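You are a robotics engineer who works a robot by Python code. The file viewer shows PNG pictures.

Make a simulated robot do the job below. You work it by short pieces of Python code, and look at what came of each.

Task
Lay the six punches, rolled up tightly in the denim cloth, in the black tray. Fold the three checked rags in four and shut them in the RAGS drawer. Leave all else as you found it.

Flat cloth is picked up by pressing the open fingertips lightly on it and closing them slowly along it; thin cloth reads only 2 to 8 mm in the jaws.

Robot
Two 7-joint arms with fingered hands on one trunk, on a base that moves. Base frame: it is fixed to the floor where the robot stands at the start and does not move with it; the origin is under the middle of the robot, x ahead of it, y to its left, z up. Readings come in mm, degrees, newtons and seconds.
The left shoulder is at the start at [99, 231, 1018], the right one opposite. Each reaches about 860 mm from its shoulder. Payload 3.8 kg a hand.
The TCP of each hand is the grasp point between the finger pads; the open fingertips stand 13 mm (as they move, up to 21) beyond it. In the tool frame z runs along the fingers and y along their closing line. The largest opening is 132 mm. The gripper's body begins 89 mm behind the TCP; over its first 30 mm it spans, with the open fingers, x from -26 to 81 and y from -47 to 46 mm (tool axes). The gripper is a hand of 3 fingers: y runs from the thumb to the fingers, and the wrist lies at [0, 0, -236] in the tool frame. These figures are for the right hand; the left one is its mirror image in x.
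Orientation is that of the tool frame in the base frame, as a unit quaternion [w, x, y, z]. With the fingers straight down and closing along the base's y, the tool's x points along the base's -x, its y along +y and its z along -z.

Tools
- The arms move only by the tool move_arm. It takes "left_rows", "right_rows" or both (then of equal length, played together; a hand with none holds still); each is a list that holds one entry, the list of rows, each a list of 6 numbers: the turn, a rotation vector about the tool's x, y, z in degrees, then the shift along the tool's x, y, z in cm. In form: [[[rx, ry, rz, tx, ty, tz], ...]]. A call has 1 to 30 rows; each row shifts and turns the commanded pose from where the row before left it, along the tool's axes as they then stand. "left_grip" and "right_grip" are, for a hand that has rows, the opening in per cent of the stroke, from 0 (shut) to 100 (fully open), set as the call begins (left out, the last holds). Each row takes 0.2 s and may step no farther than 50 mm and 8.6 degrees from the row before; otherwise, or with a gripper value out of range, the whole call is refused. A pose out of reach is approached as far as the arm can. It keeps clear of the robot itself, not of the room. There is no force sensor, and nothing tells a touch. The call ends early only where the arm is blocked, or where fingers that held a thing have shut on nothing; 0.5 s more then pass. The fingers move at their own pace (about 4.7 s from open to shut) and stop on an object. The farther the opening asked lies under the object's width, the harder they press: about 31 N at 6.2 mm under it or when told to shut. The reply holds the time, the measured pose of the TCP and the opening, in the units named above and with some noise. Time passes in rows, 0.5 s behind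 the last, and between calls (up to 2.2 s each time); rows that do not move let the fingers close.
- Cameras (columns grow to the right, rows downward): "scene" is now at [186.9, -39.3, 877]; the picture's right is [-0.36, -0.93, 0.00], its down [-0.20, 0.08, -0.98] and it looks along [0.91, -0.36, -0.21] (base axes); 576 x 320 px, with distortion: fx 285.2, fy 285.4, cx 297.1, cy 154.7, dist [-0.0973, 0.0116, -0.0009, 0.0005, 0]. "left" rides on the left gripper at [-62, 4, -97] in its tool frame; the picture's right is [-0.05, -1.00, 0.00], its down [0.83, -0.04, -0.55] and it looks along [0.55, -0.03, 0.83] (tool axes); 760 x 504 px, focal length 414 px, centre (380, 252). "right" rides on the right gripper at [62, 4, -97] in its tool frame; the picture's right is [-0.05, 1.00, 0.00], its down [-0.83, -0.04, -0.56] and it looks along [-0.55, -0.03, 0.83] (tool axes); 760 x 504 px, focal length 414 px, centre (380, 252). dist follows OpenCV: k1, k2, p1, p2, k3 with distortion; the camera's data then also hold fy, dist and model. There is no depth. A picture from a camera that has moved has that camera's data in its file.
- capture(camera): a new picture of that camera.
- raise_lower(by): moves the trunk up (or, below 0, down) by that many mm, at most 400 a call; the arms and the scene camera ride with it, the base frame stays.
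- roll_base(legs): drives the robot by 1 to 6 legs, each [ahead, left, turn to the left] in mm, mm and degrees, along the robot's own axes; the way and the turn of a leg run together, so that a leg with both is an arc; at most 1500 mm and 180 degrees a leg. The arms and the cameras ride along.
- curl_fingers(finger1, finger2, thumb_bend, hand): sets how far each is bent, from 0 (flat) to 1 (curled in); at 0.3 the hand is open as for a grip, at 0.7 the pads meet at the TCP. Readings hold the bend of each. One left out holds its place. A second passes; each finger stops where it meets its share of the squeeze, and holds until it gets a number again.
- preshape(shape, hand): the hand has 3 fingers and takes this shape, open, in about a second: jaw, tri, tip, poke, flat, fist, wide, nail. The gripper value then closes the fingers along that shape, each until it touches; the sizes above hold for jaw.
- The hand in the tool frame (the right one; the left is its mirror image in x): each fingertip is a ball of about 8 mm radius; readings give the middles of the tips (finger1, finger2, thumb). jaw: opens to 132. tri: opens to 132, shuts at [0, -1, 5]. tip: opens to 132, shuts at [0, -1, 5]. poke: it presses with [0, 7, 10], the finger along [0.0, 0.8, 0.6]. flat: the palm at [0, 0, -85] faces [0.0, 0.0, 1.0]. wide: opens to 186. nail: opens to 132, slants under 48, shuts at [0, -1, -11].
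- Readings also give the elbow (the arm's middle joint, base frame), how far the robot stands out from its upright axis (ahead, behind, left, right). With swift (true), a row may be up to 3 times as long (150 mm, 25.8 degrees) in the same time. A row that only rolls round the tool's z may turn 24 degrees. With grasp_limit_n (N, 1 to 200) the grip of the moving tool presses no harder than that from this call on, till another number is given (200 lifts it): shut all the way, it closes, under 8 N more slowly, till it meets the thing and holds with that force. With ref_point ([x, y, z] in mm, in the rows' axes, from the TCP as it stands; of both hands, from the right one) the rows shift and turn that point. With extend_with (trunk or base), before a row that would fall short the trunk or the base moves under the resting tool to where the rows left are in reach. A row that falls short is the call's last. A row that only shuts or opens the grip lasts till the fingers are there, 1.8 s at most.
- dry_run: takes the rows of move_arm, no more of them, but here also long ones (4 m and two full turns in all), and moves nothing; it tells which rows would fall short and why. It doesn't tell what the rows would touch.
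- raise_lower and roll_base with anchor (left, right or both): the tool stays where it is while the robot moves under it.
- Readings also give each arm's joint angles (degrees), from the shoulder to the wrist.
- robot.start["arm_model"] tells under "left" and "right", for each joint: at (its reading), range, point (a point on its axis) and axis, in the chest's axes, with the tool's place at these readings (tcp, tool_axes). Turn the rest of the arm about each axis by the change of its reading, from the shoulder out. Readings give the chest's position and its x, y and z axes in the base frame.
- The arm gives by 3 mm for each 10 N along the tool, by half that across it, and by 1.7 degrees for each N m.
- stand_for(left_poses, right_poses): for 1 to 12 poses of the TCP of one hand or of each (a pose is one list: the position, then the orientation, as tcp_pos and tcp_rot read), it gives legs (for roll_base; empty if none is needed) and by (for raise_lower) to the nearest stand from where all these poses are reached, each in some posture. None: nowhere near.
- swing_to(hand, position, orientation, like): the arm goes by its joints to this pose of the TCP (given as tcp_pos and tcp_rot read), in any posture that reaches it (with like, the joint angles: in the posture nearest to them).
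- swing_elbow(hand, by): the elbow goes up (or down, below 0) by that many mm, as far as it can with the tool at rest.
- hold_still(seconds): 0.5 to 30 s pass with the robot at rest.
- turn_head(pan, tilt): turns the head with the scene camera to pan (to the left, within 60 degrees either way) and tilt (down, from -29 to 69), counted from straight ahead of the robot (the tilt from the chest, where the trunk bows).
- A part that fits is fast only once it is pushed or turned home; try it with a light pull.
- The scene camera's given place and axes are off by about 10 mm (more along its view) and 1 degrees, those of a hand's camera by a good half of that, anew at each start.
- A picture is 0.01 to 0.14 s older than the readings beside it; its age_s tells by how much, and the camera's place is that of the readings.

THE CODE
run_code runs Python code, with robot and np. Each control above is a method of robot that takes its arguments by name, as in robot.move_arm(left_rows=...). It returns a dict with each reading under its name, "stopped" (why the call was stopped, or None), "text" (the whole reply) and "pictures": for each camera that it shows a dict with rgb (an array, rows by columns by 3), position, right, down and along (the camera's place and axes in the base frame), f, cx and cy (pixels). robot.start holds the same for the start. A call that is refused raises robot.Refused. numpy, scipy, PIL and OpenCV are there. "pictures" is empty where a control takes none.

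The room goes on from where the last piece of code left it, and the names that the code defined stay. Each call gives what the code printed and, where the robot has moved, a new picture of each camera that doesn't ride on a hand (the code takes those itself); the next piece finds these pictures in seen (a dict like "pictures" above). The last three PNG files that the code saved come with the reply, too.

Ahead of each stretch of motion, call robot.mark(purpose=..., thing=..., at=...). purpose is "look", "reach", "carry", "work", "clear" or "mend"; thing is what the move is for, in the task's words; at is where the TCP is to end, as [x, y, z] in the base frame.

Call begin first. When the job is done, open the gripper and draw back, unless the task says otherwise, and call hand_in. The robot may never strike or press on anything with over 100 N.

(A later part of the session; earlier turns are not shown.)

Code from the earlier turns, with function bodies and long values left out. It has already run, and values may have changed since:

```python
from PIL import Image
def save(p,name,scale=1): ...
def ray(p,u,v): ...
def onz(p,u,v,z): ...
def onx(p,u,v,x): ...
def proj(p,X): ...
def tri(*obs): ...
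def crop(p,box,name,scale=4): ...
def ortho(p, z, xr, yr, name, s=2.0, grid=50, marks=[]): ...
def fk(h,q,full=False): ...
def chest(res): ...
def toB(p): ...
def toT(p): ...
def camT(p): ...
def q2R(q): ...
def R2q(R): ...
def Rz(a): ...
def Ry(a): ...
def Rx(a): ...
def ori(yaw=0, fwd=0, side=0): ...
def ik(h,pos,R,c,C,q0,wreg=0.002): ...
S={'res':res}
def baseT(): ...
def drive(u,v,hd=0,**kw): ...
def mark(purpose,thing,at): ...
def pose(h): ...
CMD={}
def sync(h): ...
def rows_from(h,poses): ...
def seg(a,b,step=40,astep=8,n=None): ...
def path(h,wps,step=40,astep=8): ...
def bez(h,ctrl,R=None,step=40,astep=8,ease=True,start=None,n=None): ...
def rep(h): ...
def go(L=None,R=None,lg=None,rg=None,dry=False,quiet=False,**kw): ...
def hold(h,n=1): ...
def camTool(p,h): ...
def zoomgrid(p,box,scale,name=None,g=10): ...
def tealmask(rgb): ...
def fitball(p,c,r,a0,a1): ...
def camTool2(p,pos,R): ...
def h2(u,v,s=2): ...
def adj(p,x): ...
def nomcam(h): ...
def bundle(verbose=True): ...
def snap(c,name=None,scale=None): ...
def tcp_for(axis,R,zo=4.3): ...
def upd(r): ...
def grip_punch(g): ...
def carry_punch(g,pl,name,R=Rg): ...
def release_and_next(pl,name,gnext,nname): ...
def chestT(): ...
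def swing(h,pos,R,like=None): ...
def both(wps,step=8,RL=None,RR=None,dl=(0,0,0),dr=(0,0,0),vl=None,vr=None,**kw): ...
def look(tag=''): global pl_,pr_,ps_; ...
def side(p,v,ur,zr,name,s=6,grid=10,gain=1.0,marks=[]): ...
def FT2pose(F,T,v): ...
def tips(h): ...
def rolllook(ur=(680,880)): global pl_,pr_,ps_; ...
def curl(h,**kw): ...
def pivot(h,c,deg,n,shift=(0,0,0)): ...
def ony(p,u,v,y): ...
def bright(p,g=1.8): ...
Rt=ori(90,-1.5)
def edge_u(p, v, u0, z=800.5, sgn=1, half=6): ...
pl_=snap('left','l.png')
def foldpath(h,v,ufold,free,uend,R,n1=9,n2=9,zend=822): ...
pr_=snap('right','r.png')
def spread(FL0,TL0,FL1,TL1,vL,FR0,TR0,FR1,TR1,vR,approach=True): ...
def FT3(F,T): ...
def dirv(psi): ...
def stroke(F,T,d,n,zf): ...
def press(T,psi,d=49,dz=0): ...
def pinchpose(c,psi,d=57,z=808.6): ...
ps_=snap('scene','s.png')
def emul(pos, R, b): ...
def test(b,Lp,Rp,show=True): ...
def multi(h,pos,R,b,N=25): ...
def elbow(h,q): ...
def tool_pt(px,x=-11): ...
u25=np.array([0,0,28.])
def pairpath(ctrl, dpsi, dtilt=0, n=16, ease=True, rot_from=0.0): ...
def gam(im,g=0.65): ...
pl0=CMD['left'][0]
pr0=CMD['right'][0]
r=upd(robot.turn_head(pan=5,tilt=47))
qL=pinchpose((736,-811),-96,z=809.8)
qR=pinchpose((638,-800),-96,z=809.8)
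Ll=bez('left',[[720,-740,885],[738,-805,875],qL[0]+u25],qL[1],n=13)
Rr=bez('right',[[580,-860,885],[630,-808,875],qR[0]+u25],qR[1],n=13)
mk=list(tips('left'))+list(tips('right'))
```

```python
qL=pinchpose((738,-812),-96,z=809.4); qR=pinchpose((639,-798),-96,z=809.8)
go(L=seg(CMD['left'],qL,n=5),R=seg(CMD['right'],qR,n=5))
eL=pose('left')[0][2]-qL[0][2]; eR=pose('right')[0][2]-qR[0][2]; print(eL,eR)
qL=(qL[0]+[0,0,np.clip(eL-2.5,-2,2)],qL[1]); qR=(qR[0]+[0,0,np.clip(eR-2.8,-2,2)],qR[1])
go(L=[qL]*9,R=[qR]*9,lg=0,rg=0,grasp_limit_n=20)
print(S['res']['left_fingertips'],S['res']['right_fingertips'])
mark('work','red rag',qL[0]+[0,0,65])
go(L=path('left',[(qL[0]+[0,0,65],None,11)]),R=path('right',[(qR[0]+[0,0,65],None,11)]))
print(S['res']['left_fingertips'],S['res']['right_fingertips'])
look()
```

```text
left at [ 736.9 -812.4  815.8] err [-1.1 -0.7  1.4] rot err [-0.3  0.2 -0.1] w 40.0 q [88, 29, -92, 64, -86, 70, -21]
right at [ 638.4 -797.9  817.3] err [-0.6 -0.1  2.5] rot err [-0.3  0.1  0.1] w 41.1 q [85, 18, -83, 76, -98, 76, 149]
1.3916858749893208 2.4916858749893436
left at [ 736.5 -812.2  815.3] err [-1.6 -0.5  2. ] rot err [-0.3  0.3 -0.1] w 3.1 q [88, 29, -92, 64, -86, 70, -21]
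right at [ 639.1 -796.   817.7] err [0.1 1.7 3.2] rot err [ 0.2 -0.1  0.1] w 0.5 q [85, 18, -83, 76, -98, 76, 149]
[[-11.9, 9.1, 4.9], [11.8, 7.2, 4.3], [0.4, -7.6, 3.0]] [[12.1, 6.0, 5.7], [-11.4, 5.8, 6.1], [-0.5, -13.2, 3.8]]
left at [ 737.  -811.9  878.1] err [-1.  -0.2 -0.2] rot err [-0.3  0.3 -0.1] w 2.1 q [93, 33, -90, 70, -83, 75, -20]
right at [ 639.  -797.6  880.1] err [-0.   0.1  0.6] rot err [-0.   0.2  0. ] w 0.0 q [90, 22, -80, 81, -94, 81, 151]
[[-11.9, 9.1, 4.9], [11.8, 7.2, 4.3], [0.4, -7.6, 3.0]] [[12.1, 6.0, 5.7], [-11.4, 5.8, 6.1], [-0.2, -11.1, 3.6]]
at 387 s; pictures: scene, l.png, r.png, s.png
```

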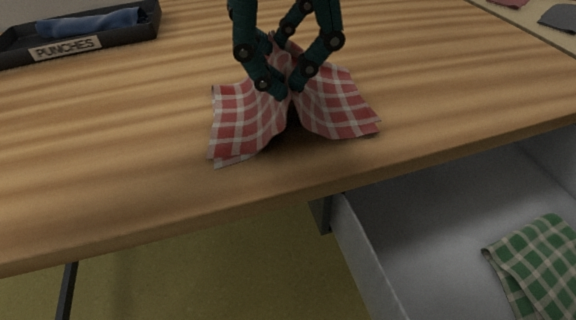

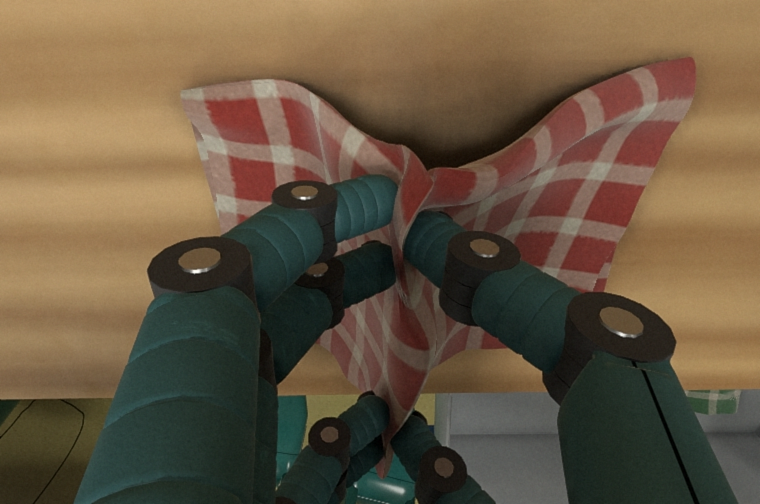

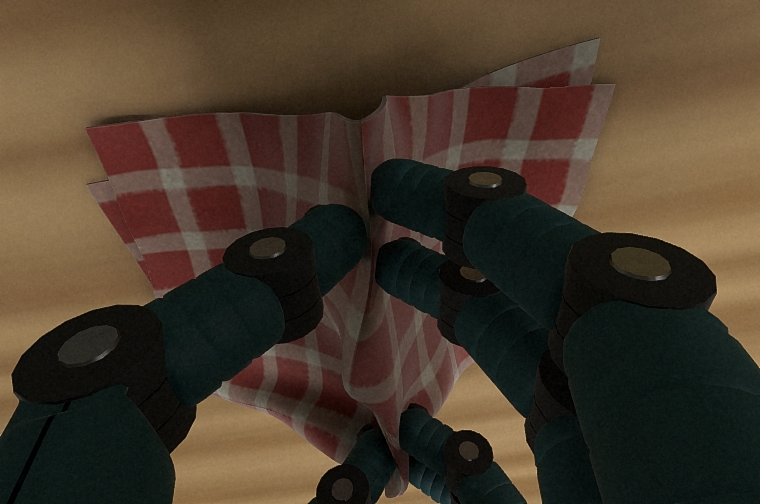

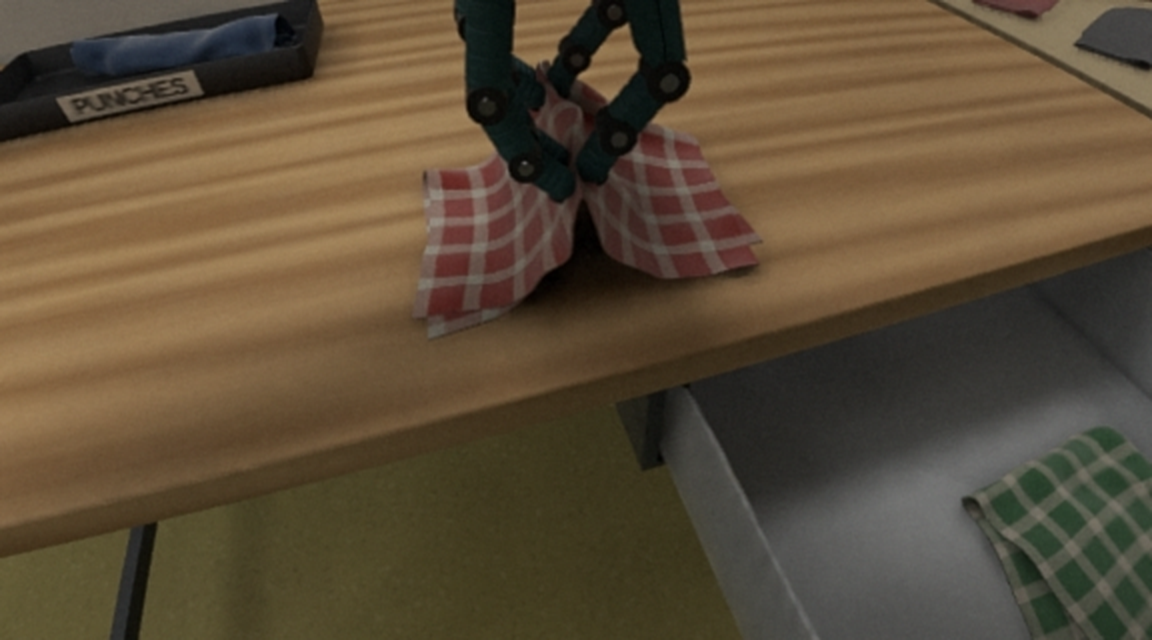

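```python
b=baseT(); Mt=np.array([b[0],b[1],985])+dirv(b[2])*335
M=(CMD['left'][0]+CMD['right'][0])/2
Ll,Rr=pairpath([[M[0],M[1],990],[M[0]-35,M[1],995],Mt],b[2]+97,0,n=17,rot_from=0.25)
mark('carry','red rag',[470,-902,684])
go(L=Ll,R=Rr,dry=True)
r=go(L=Ll,R=Rr)
if not r['stopped']:
    r=drive(-128,-955,0); print(r['stopped']); sync('left'); sync('right'); rep('left'); rep('right')
look()
```

```text
every row is in reach
left fingertips at the last pose, as now bent (base frame): [[451.0, -803.0, 980.0], [441.0, -825.0, 979.0], [460.0, -822.0, 981.0]]
right fingertips at the last pose, as now bent (base frame): [[393.0, -912.0, 980.0], [404.0, -891.0, 980.0], [414.0, -909.0, 981.0]]
left at [ 538.9 -764.1  985.2] err [-1.7 -0.7  0.8] rot err [-0.3 -0.  -0. ] w 2.1 q [111, 47, -92, 119, -76, 72, 91]
right at [ 500.1 -853.6  985.6] err [-0.5  1.5  0. ] rot err [ 0.3 -0.1  0.2] w 0.0 q [92, 45, -69, 119, -85, 91, 93]
base [-130.1 -952.     0.5]
None
left at [ 205.8 -903.7  984.6] err [0. 0. 0.] rot err [0. 0. 0.] w 2.1 q [111, 47, -92, 119, -76, 72, 91]
right at [  204.5 -1000.9   985.1] err [0. 0. 0.] rot err [0. 0. 0.] w 0.0 q [92, 45, -69, 119, -85, 91, 93]
at 395 s; pictures: scene, l.png, r.png, s.png
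```

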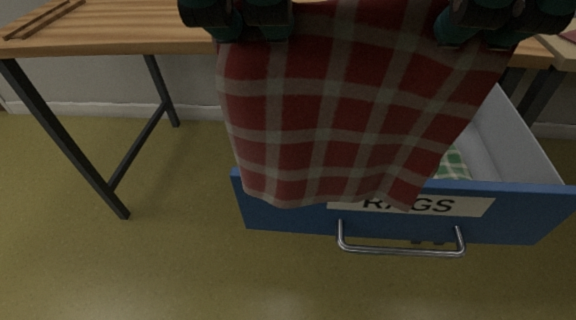

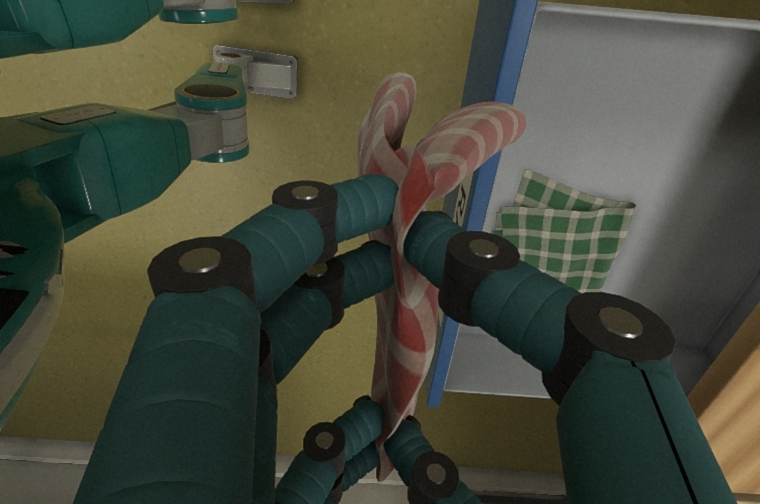

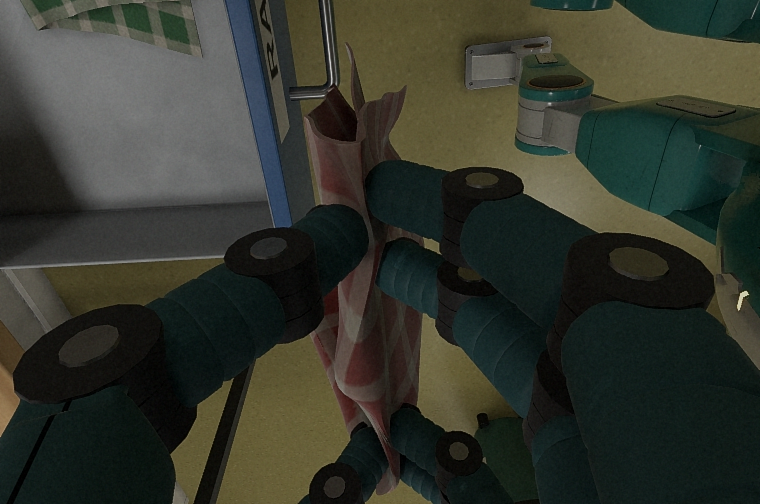

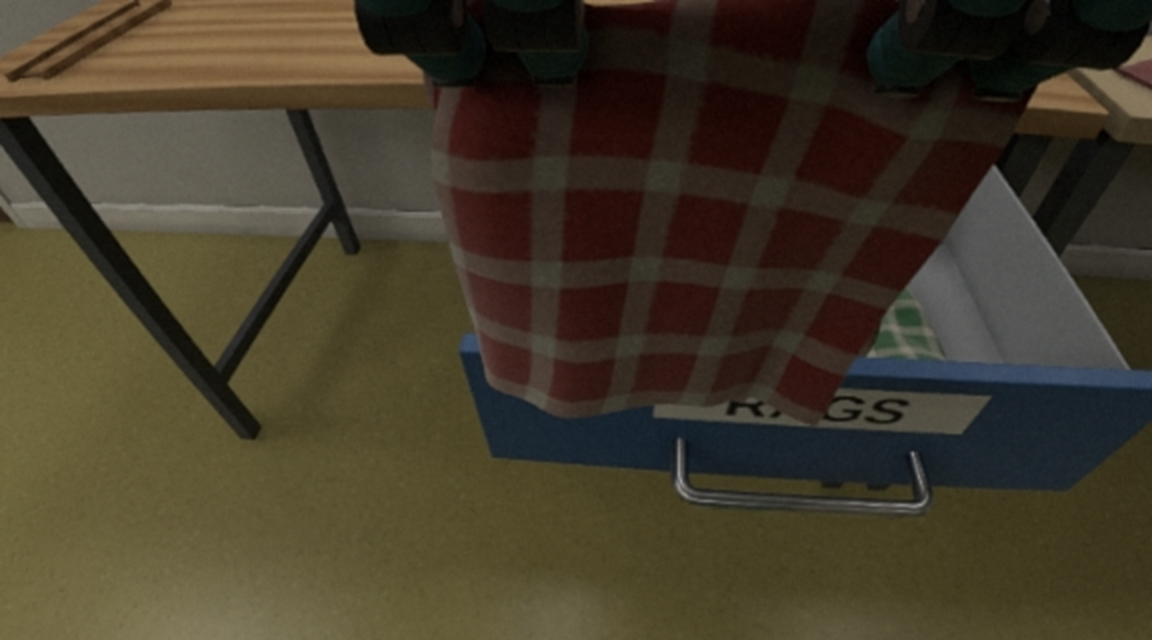

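```python
print('left wall top',onz(pr_,10,267,750),onz(pr_,220,262,750),'floor',onz(pr_,10,216,652),onz(pr_,260,204,652))
print('scene front top left',onx(ps_,*h2(461,351),276))
M=(CMD['left'][0]+CMD['right'][0])/2
Ll,Rr=pairpath([[185,M[1],960],[180,M[1],848]],0,-20,n=10)
go(L=Ll,R=Rr)
look()
```

```text
left wall top [ 546.2 -840.2  750. ] [ 350.5 -838.8  750. ] floor [ 615.4 -843.1  652. ] [ 332.8 -849.1  652. ]
scene front top left [ 276.  -834.   768.5]
left at [ 180.1 -904.8  848.5] err [-0.6 -1.1  0.8] rot err [ 0.1 -0.4  0.1] w 2.3 q [92, 37, -97, 102, -72, 70, 77]
right at [  177.6 -1001.3   848.7] err [-1.7 -0.3  0.5] rot err [ 0.1 -0.1  0. ] w 0.0 q [76, 37, -77, 103, -84, 85, 78]
at 398 s; pictures: scene, l.png, r.png, s.png
```

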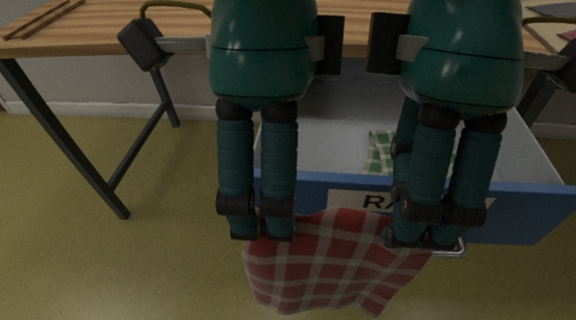

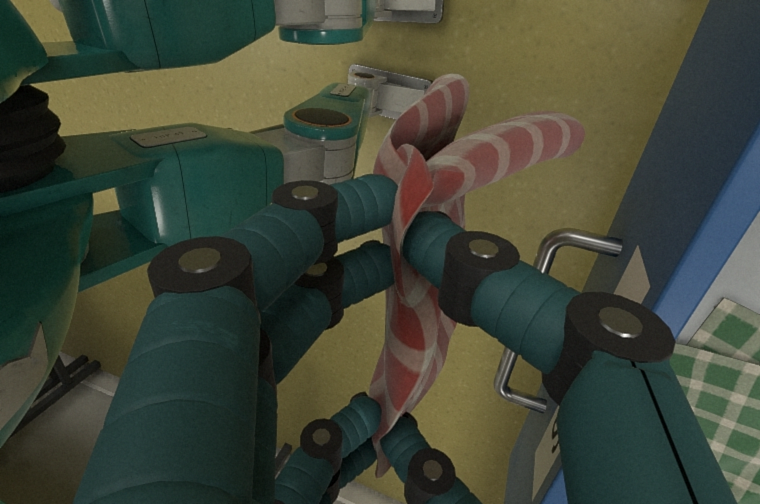

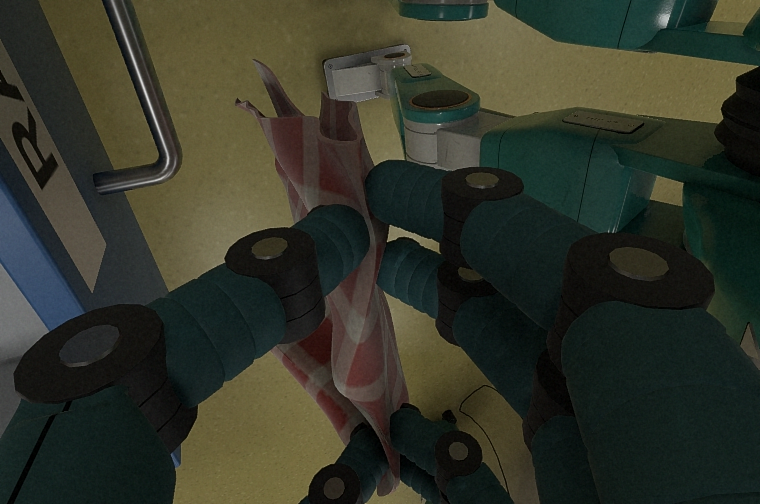

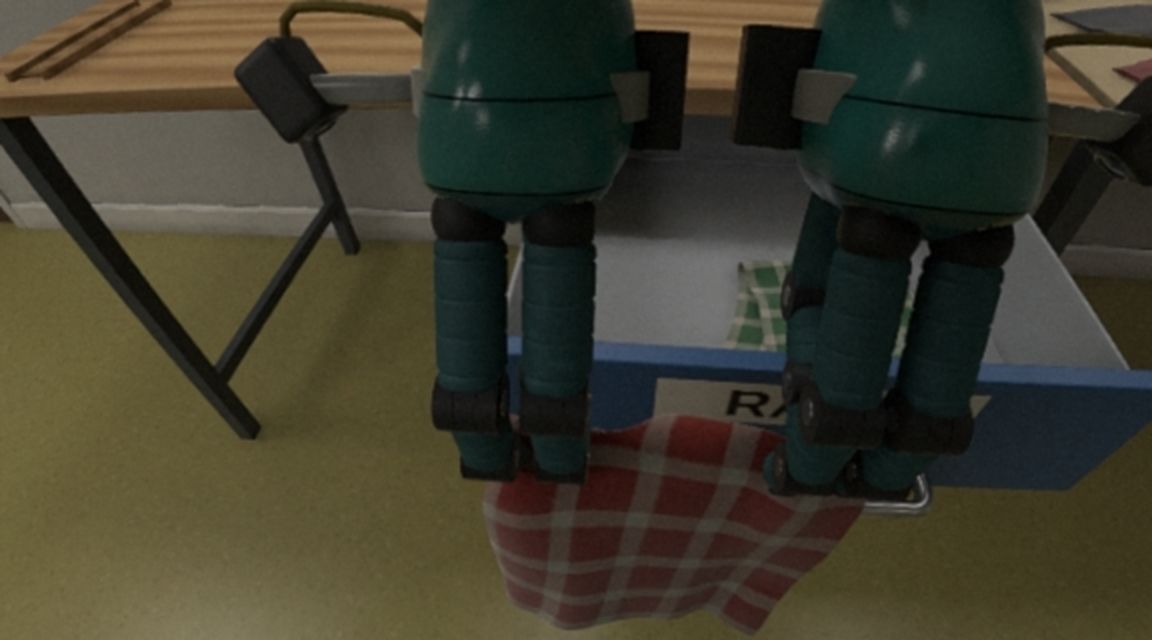

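```python
r=drive(42,-943,0.3); print(r['stopped']); sync('left'); sync('right')
M=(CMD['left'][0]+CMD['right'][0])/2; print(M, CMD['left'][0]-CMD['right'][0])
vm=-943
Ll,Rr=pairpath([[M[0]+8,vm,740],[385,vm,702],[464,vm,686]],0,4,n=18)
go(L=Ll,R=Rr)
look()
```

```text
base [  45.4 -946.1    0.1]
None
[ 353.1 -944.8  848.5] [ 1.7 96.6 -0.1]
left at [ 465.  -895.6  685.8] err [ 0.1 -0.9 -0.1] rot err [-0.   0.2 -0.1] w 2.3 q [77, 18, -99, 55, -76, 68, 49]
right at [ 463.8 -990.6  686. ] err [ 0.7  0.7 -0. ] rot err [-0.1  0.1 -0.1] w 0.0 q [69, 18, -83, 56, -92, 76, 49]
at 404 s; pictures: scene, l.png, r.png, s.png
```

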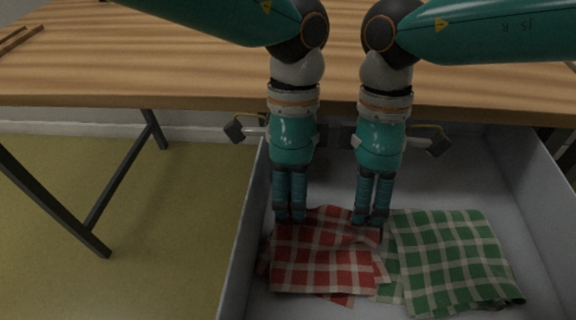

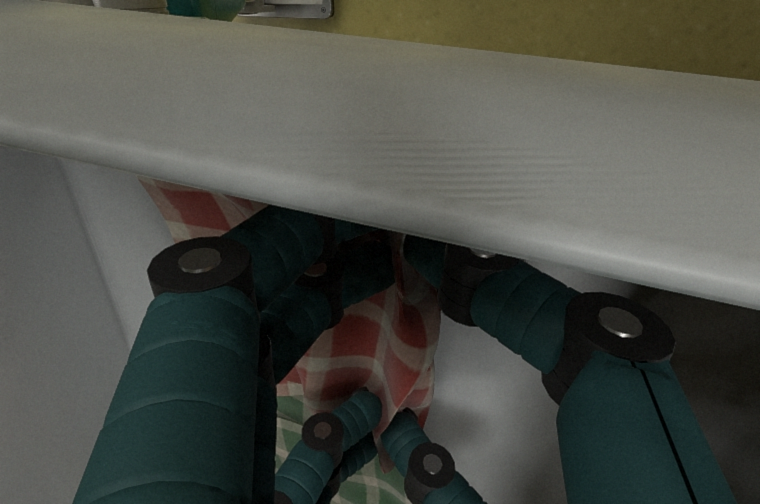

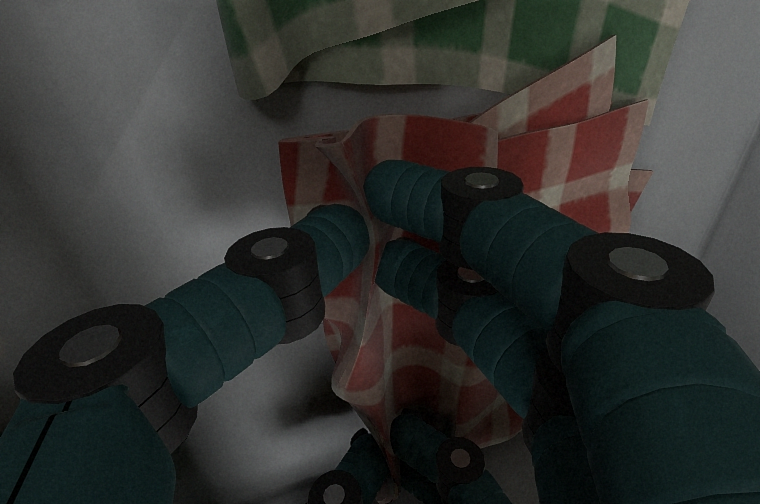

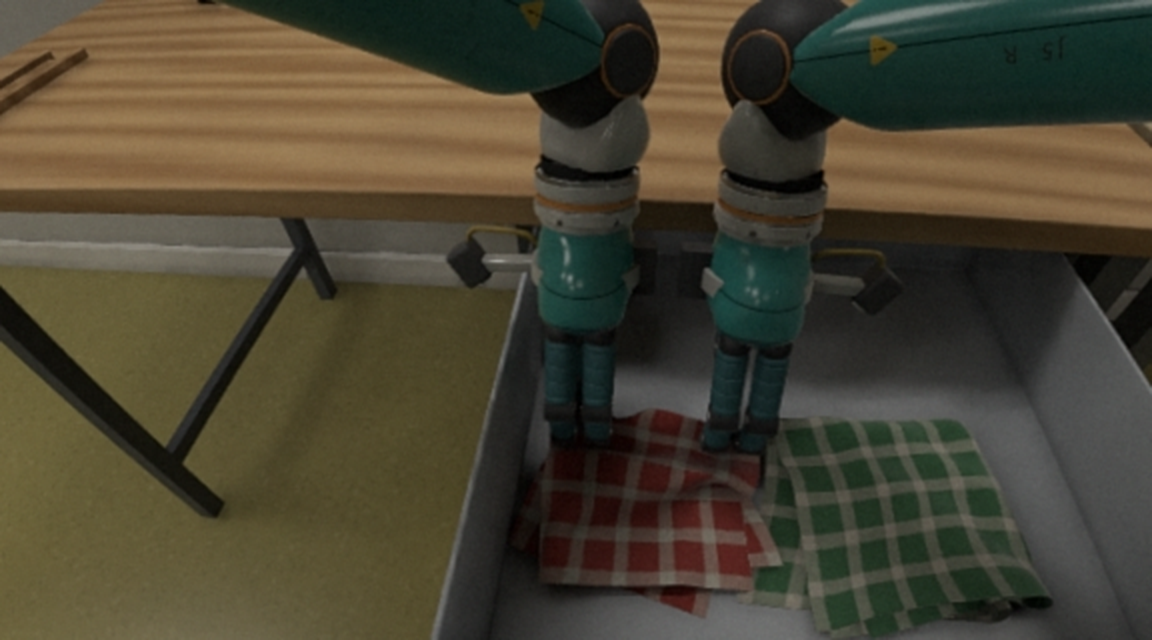

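```python
pl0,Rl0=CMD['left']; pr0,Rr0=CMD['right']
go(L=path('left',[(pl0+[8,1,-5],None,4)]),R=path('right',[(pr0+[8,-3,-5],None,4)]),quiet=True)
pl0=CMD['left'][0]; pr0=CMD['right'][0]
mark('clear','red rag',pl0+[-20,0,110])
Rf=ori(90,2)
Ll=hold('left',3)+seg(CMD['left'],(pl0+[28,0,1],Rf),n=5); Rr=hold('right',3)+seg(CMD['right'],(pr0+[28,0,1],Rf),n=5)
go(L=Ll,R=Rr,lg=26,rg=26)
look()
```

```text
left at [ 502.1 -894.   682.5] err [ 1.3 -0.3  0.6] rot err [-0.1 -0.   0.1] w 26.8 q [81, 23, -106, 71, -95, 52, 70]
right at [ 500.  -995.3  682.5] err [ 0.9 -1.1  0.5] rot err [ 0.   0.1 -0.1] w 26.8 q [70, 25, -88, 72, -110, 64, 67]
at 408 s; pictures: scene, l.png, r.png, s.png
```

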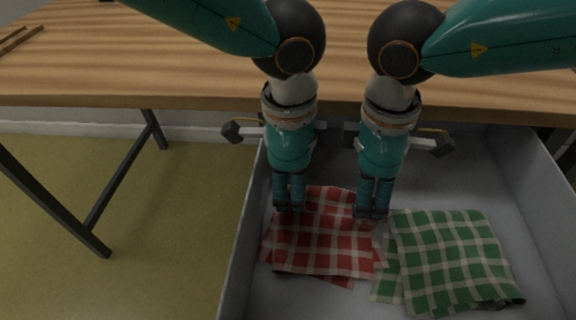

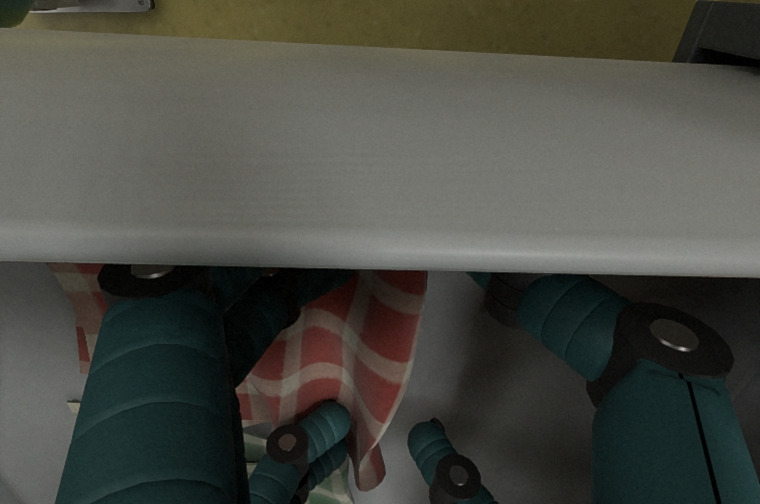

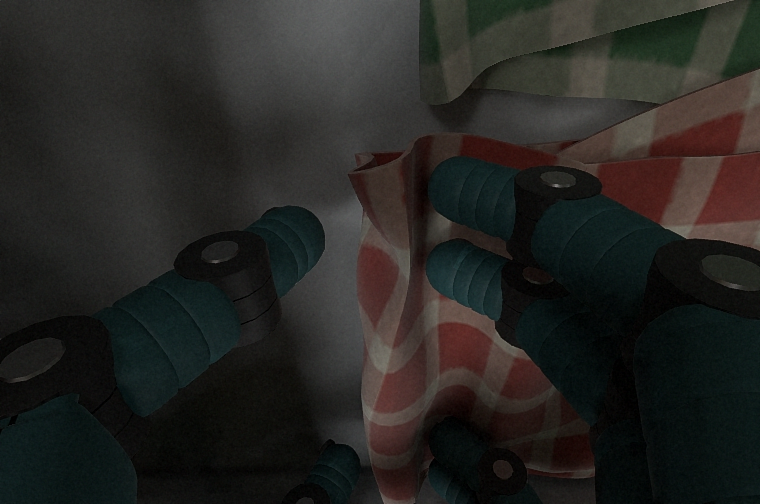

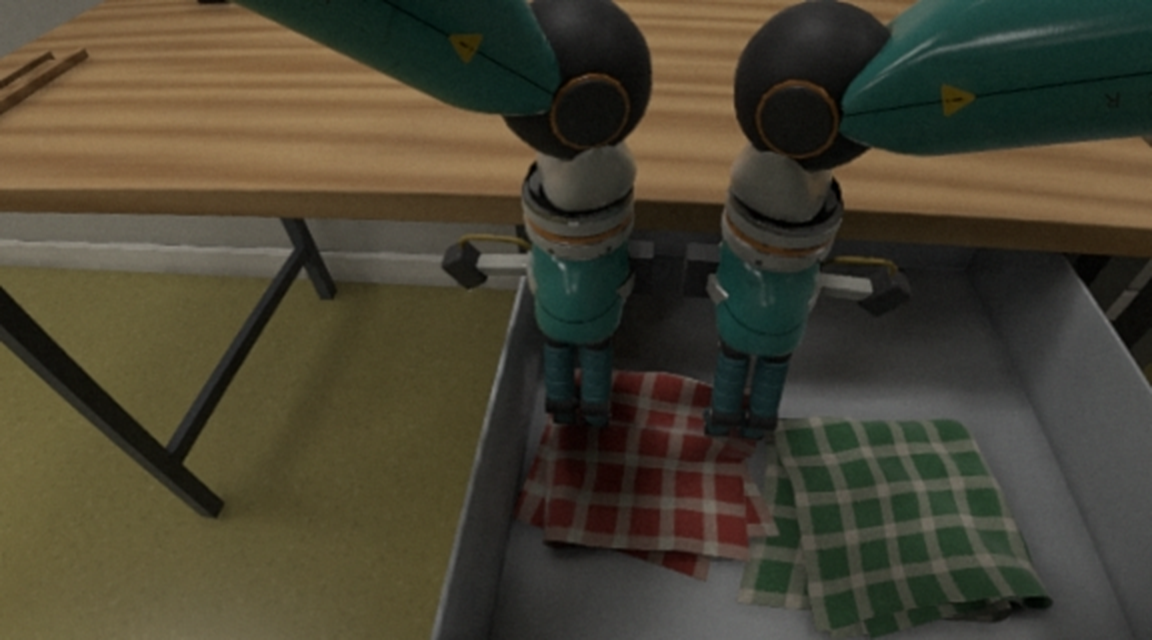

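```python
pl0=CMD['left'][0]; pr0=CMD['right'][0]
Ll=bez('left',[pl0+[-1,0,55],[470,-895,800],[430,-860,890]],Rt,n=11); Rr=bez('right',[pr0+[-1,0,55],[470,-1000,800],[430,-1060,890]],Rt,n=11)
go(L=Ll,R=Rr,lg=40,rg=40)
look()
gam(ortho(ps_,657,(290,580),(-1220,-820),None,s=3,grid=20)).save('os.png')
```

```text
left at [ 430.2 -859.4  890.4] err [0.2 0.6 0.4] rot err [ 0.  -0.3  0.1] w 40.0 q [102, 46, -101, 111, -85, 63, 82]
right at [  430.6 -1060.1   890.6] err [ 0.6 -0.1  0.6] rot err [-0.1 -0.3 -0. ] w 40.3 q [82, 52, -78, 113, -95, 81, 79]
at 410 s; pictures: scene, r.png, s.png, os.png
```

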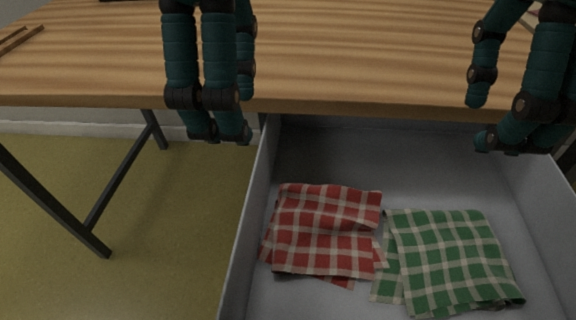

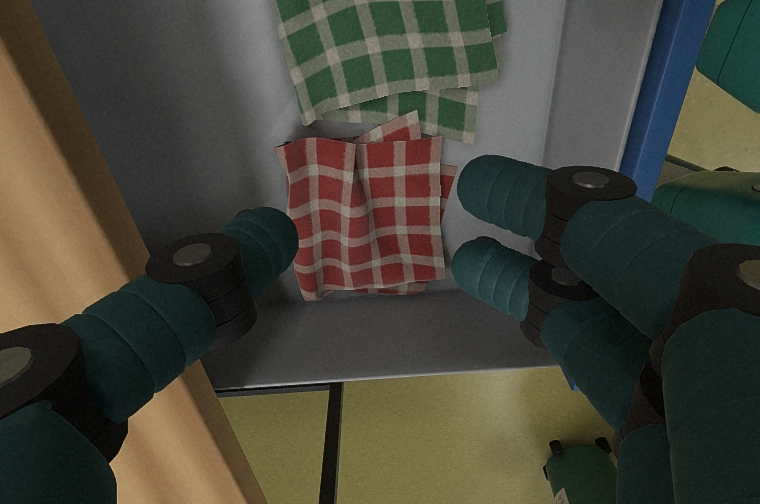

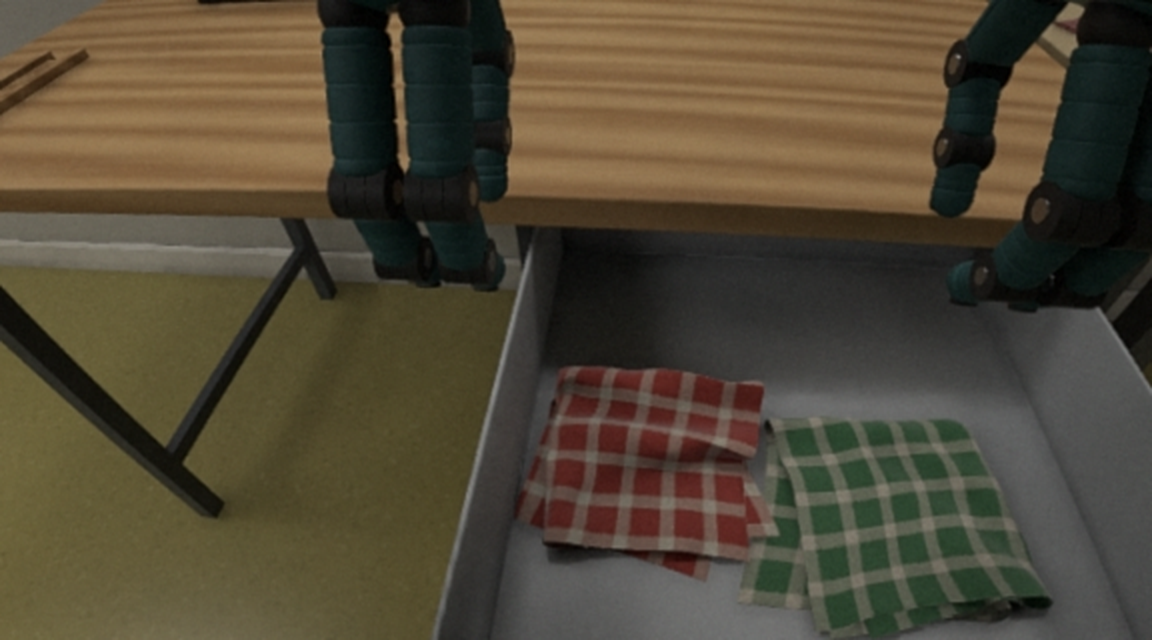

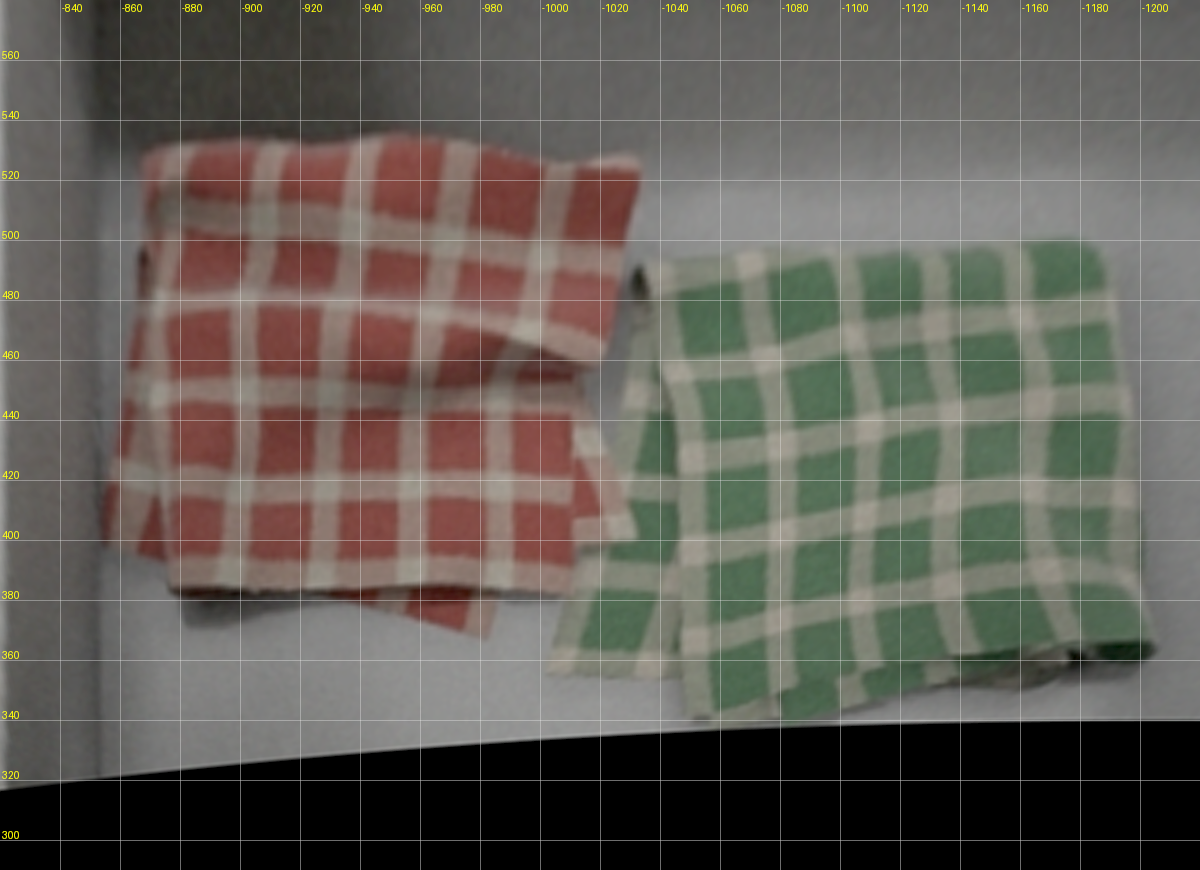

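```python
gam(Image.fromarray(pr_['rgb']).crop((260,90,480,310)).resize((880,880),Image.BICUBIC)).save('cr.png')
gam(Image.fromarray(pl_['rgb'])).save('l.png')
print('hump right end',tri((pr_,356,143),(ps_,*h2(755,452))))
print('fold right end',tri((pr_,277,148),(ps_,*h2(764,383))))
print('top corner',tri((pr_,442,136),(ps_,*h2(749,559))))
```

```text
hump right end (array([  446.7, -1016.8,   681. ]), [2.1, 2.1])
fold right end (array([  498.7, -1023.4,   694.8]), [1.1, 1.1])
top corner (array([  380.7, -1011.6,   659.9]), [1.8, 1.8])
at 410 s; pictures: cr.png, l.png
```

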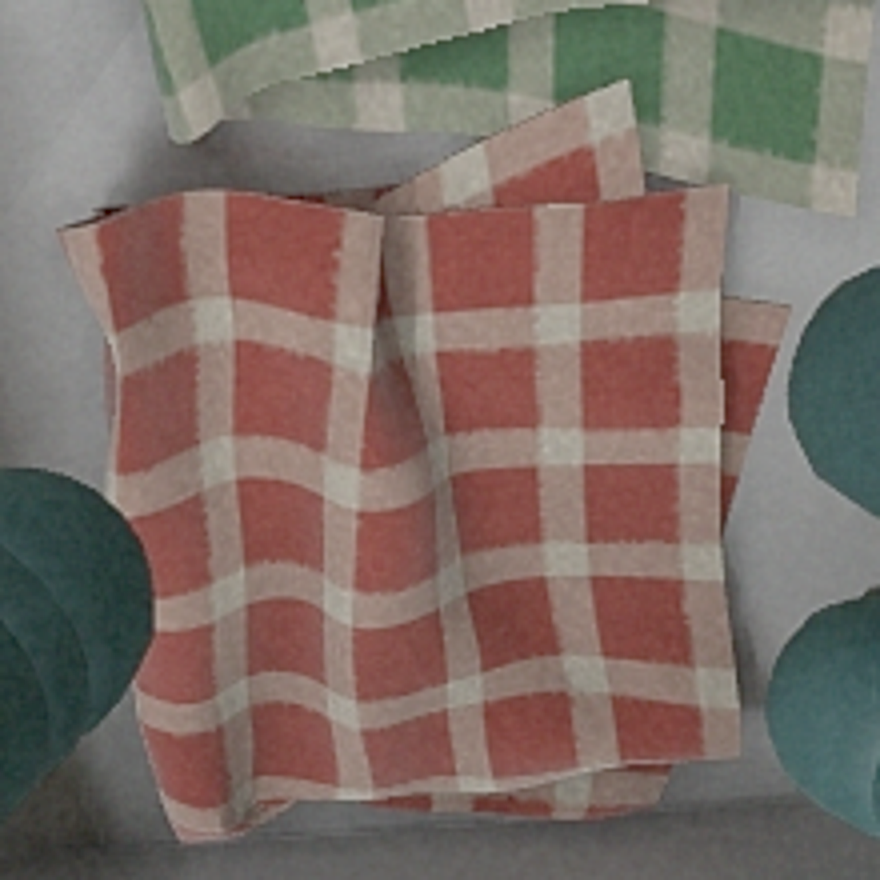

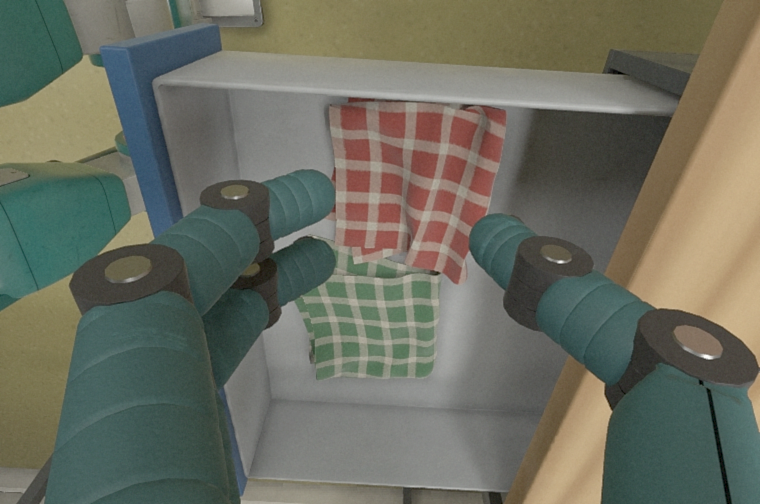

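```python
print('fold left end',tri((pl_,505,109),(pr_,305,299),(ps_,*h2(562,368))))
print('fold right end',tri((pl_,460,283),(pr_,277,148),(ps_,*h2(764,383))))
print('top near-left corner',tri((pl_,330,105),(pr_,445,279),(ps_,*h2(545,541))))
print('green far-left',tri((pl_,440,274),(pr_,304,124),(ps_,*h2(768,420))))
print('green near-right',tri((pl_,316,379),(ps_,*h2(1051,600))))
```

```text
fold left end (array([ 508.6, -872.2,  679.2]), [2.3, 3.5, 3.1])
fold right end (array([  499.6, -1022.9,   692.5]), [0.9, 1.1, 1.7])
top near-left corner (array([ 377.9, -879.4,  668.8]), [2.2, 3.8, 2.0])
green far-left (array([  483.9, -1030.7,   668.1]), [0.8, 0.7, 0.2])
green near-right (array([  360. , -1195.6,   668.9]), [0.6, 0.6])
at 410 s; pictures: none, as the robot has not moved
```

```python
F=np.array([398,-972,666.0]); T0=np.array([481,-974,694.]); T1=np.array([527,-975,667.])
a=FT3(F,T0); print(a[0],np.linalg.norm(T0-F)-17)
mark('work','red rag',FT3(F,T1)[0])
Rr=bez('right',[[440,-985,800],a[0]+[0,0,50],a[0]],a[1],n=13)
go(R=Rr,dry=True)
go(R=Rr,rg=71)
print(tips('right'))
Rr=[FT3(F,T0+(T1-T0)*np.array([k/8,k/8,(k/8)**1.2])) for k in range(1,9)]
go(R=Rr,rg=112)
print(tips('right'))
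look()
```

```text
[ 437.6 -973.   684.6] 70.6184911990614
every row is in reach
right fingertips at the last pose, as now bent (base frame): [[302.0, -1024.0, 671.0], [306.0, -1000.0, 671.0], [357.0, -1019.0, 689.0]]
right at [ 438.2 -973.   685.9] err [ 0.6 -0.   1.3] rot err [ 0.   0.1 -0. ] w 69.2 q [68, 26, -95, 96, -139, 69, 101]
[[ 399.4 -983.5  668.3]
 [ 398.7 -960.   667.8]
 [ 481.4 -974.   695.1]]
right at [ 462.5 -973.6  672.3] err [ 0.4 -0.1  0.8] rot err [-0.   0.3 -0.1] w 110.5 q [69, 23, -89, 75, -111, 65, 73]
[[ 400.3 -982.9  668.4]
 [ 400.9 -960.4  667.3]
 [ 527.5 -974.8  667.8]]
at 415 s; pictures: scene, l.png, r.png, s.png
```

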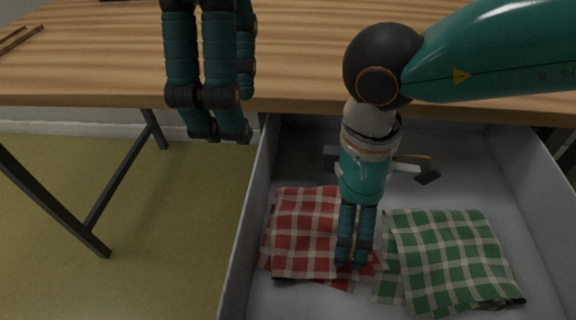

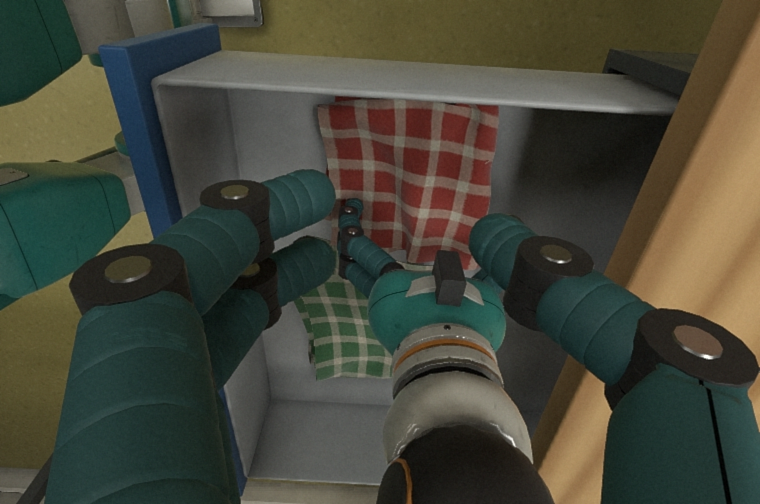

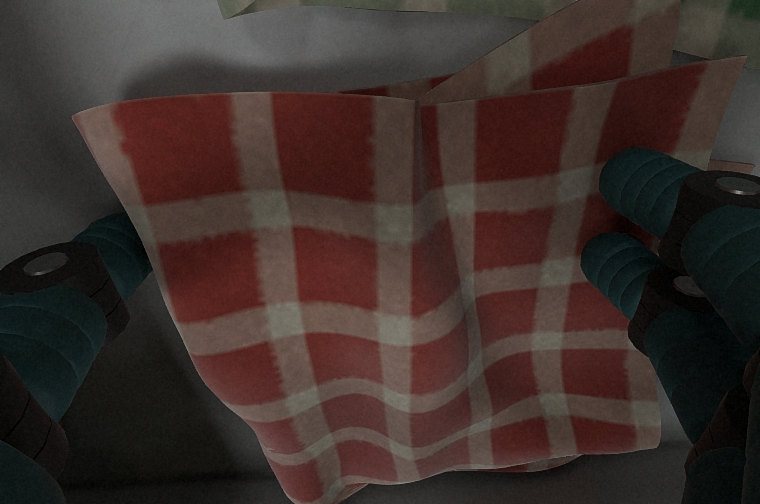

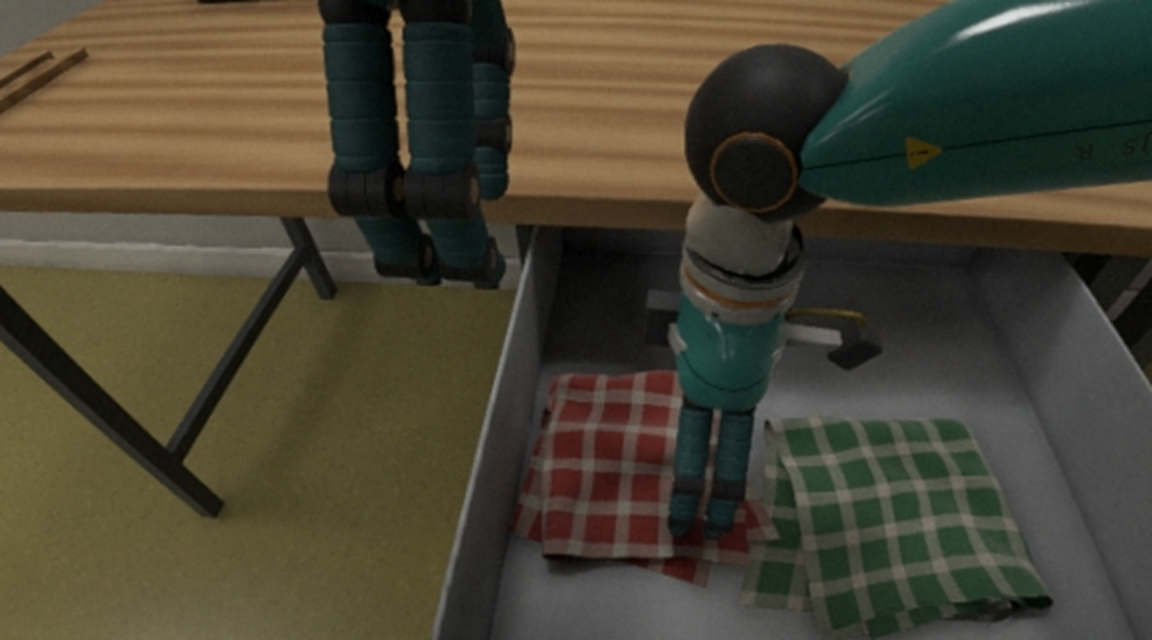

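```python
p0_=CMD['right'][0]
a=FT3([452,-990,700],[497,-991,704])
Rr=bez('right',[p0_+[2,0,50],[470,-985,735],a[0]+[0,0,12]],a[1],n=7)+[(a[0]+[0,0,12],a[1])]*8
go(R=Rr[:3],quiet=True)
go(R=Rr[3:],rg=28)
look()
gam(Image.fromarray(pr_['rgb'])).save('r.png')
```

```text
right at [ 474.8 -990.6  719. ] err [ 1.  -0.1  0. ] rot err [ 0.1  0.1 -0.1] w 27.3 q [72, 29, -88, 85, -113, 68, 78]
at 419 s; pictures: scene, l.png, s.png, r.png
```

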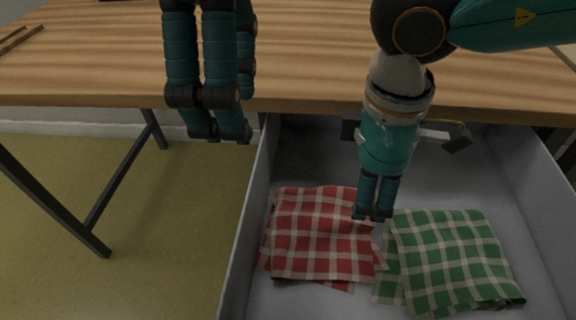

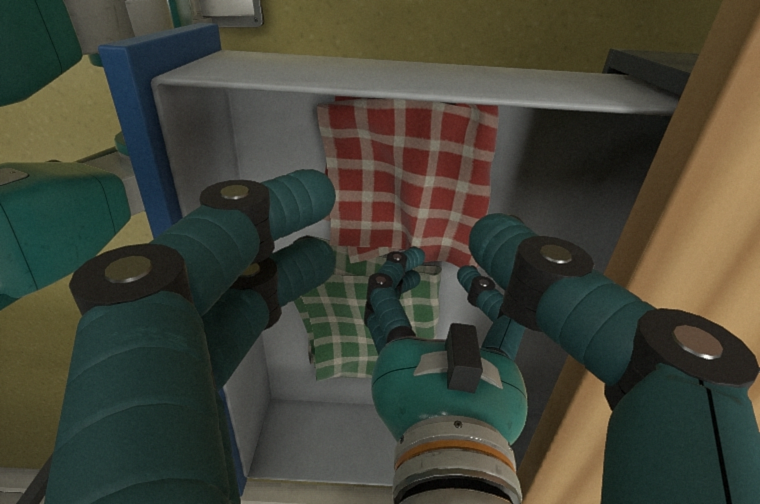

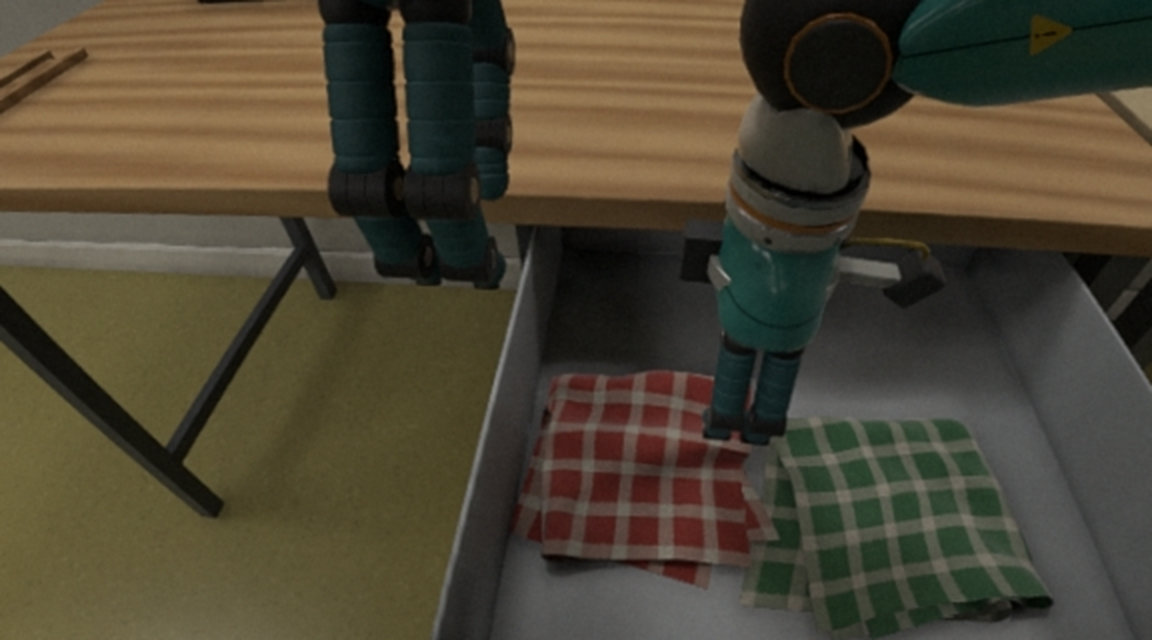

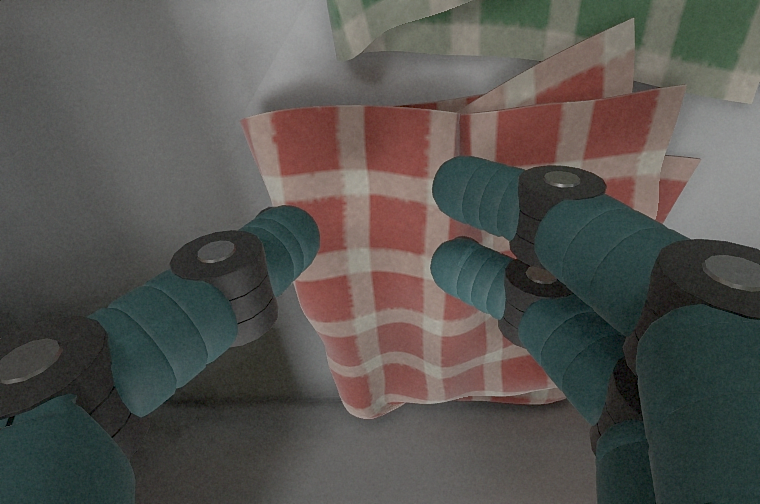

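```python
zoomgrid(pl_,(380,200,520,300),7,'z1.png')
for px in [(243,119),(460,112),(350,107)]:
    print(px,[np.round(ony(pr_,*px,v)) for v in (-1012,-1016,-1020)])
```

```text
(243, 119) [array([  520., -1012.,   669.]), array([  513., -1016.,   685.]), array([  507., -1020.,   700.])]
(460, 112) [array([  449., -1012.,   677.]), array([  451., -1016.,   692.]), array([  453., -1020.,   706.])]
(350, 107) [array([  485., -1012.,   663.]), array([  482., -1016.,   679.]), array([  480., -1020.,   695.])]
at 419 s; pictures: z1.png
```

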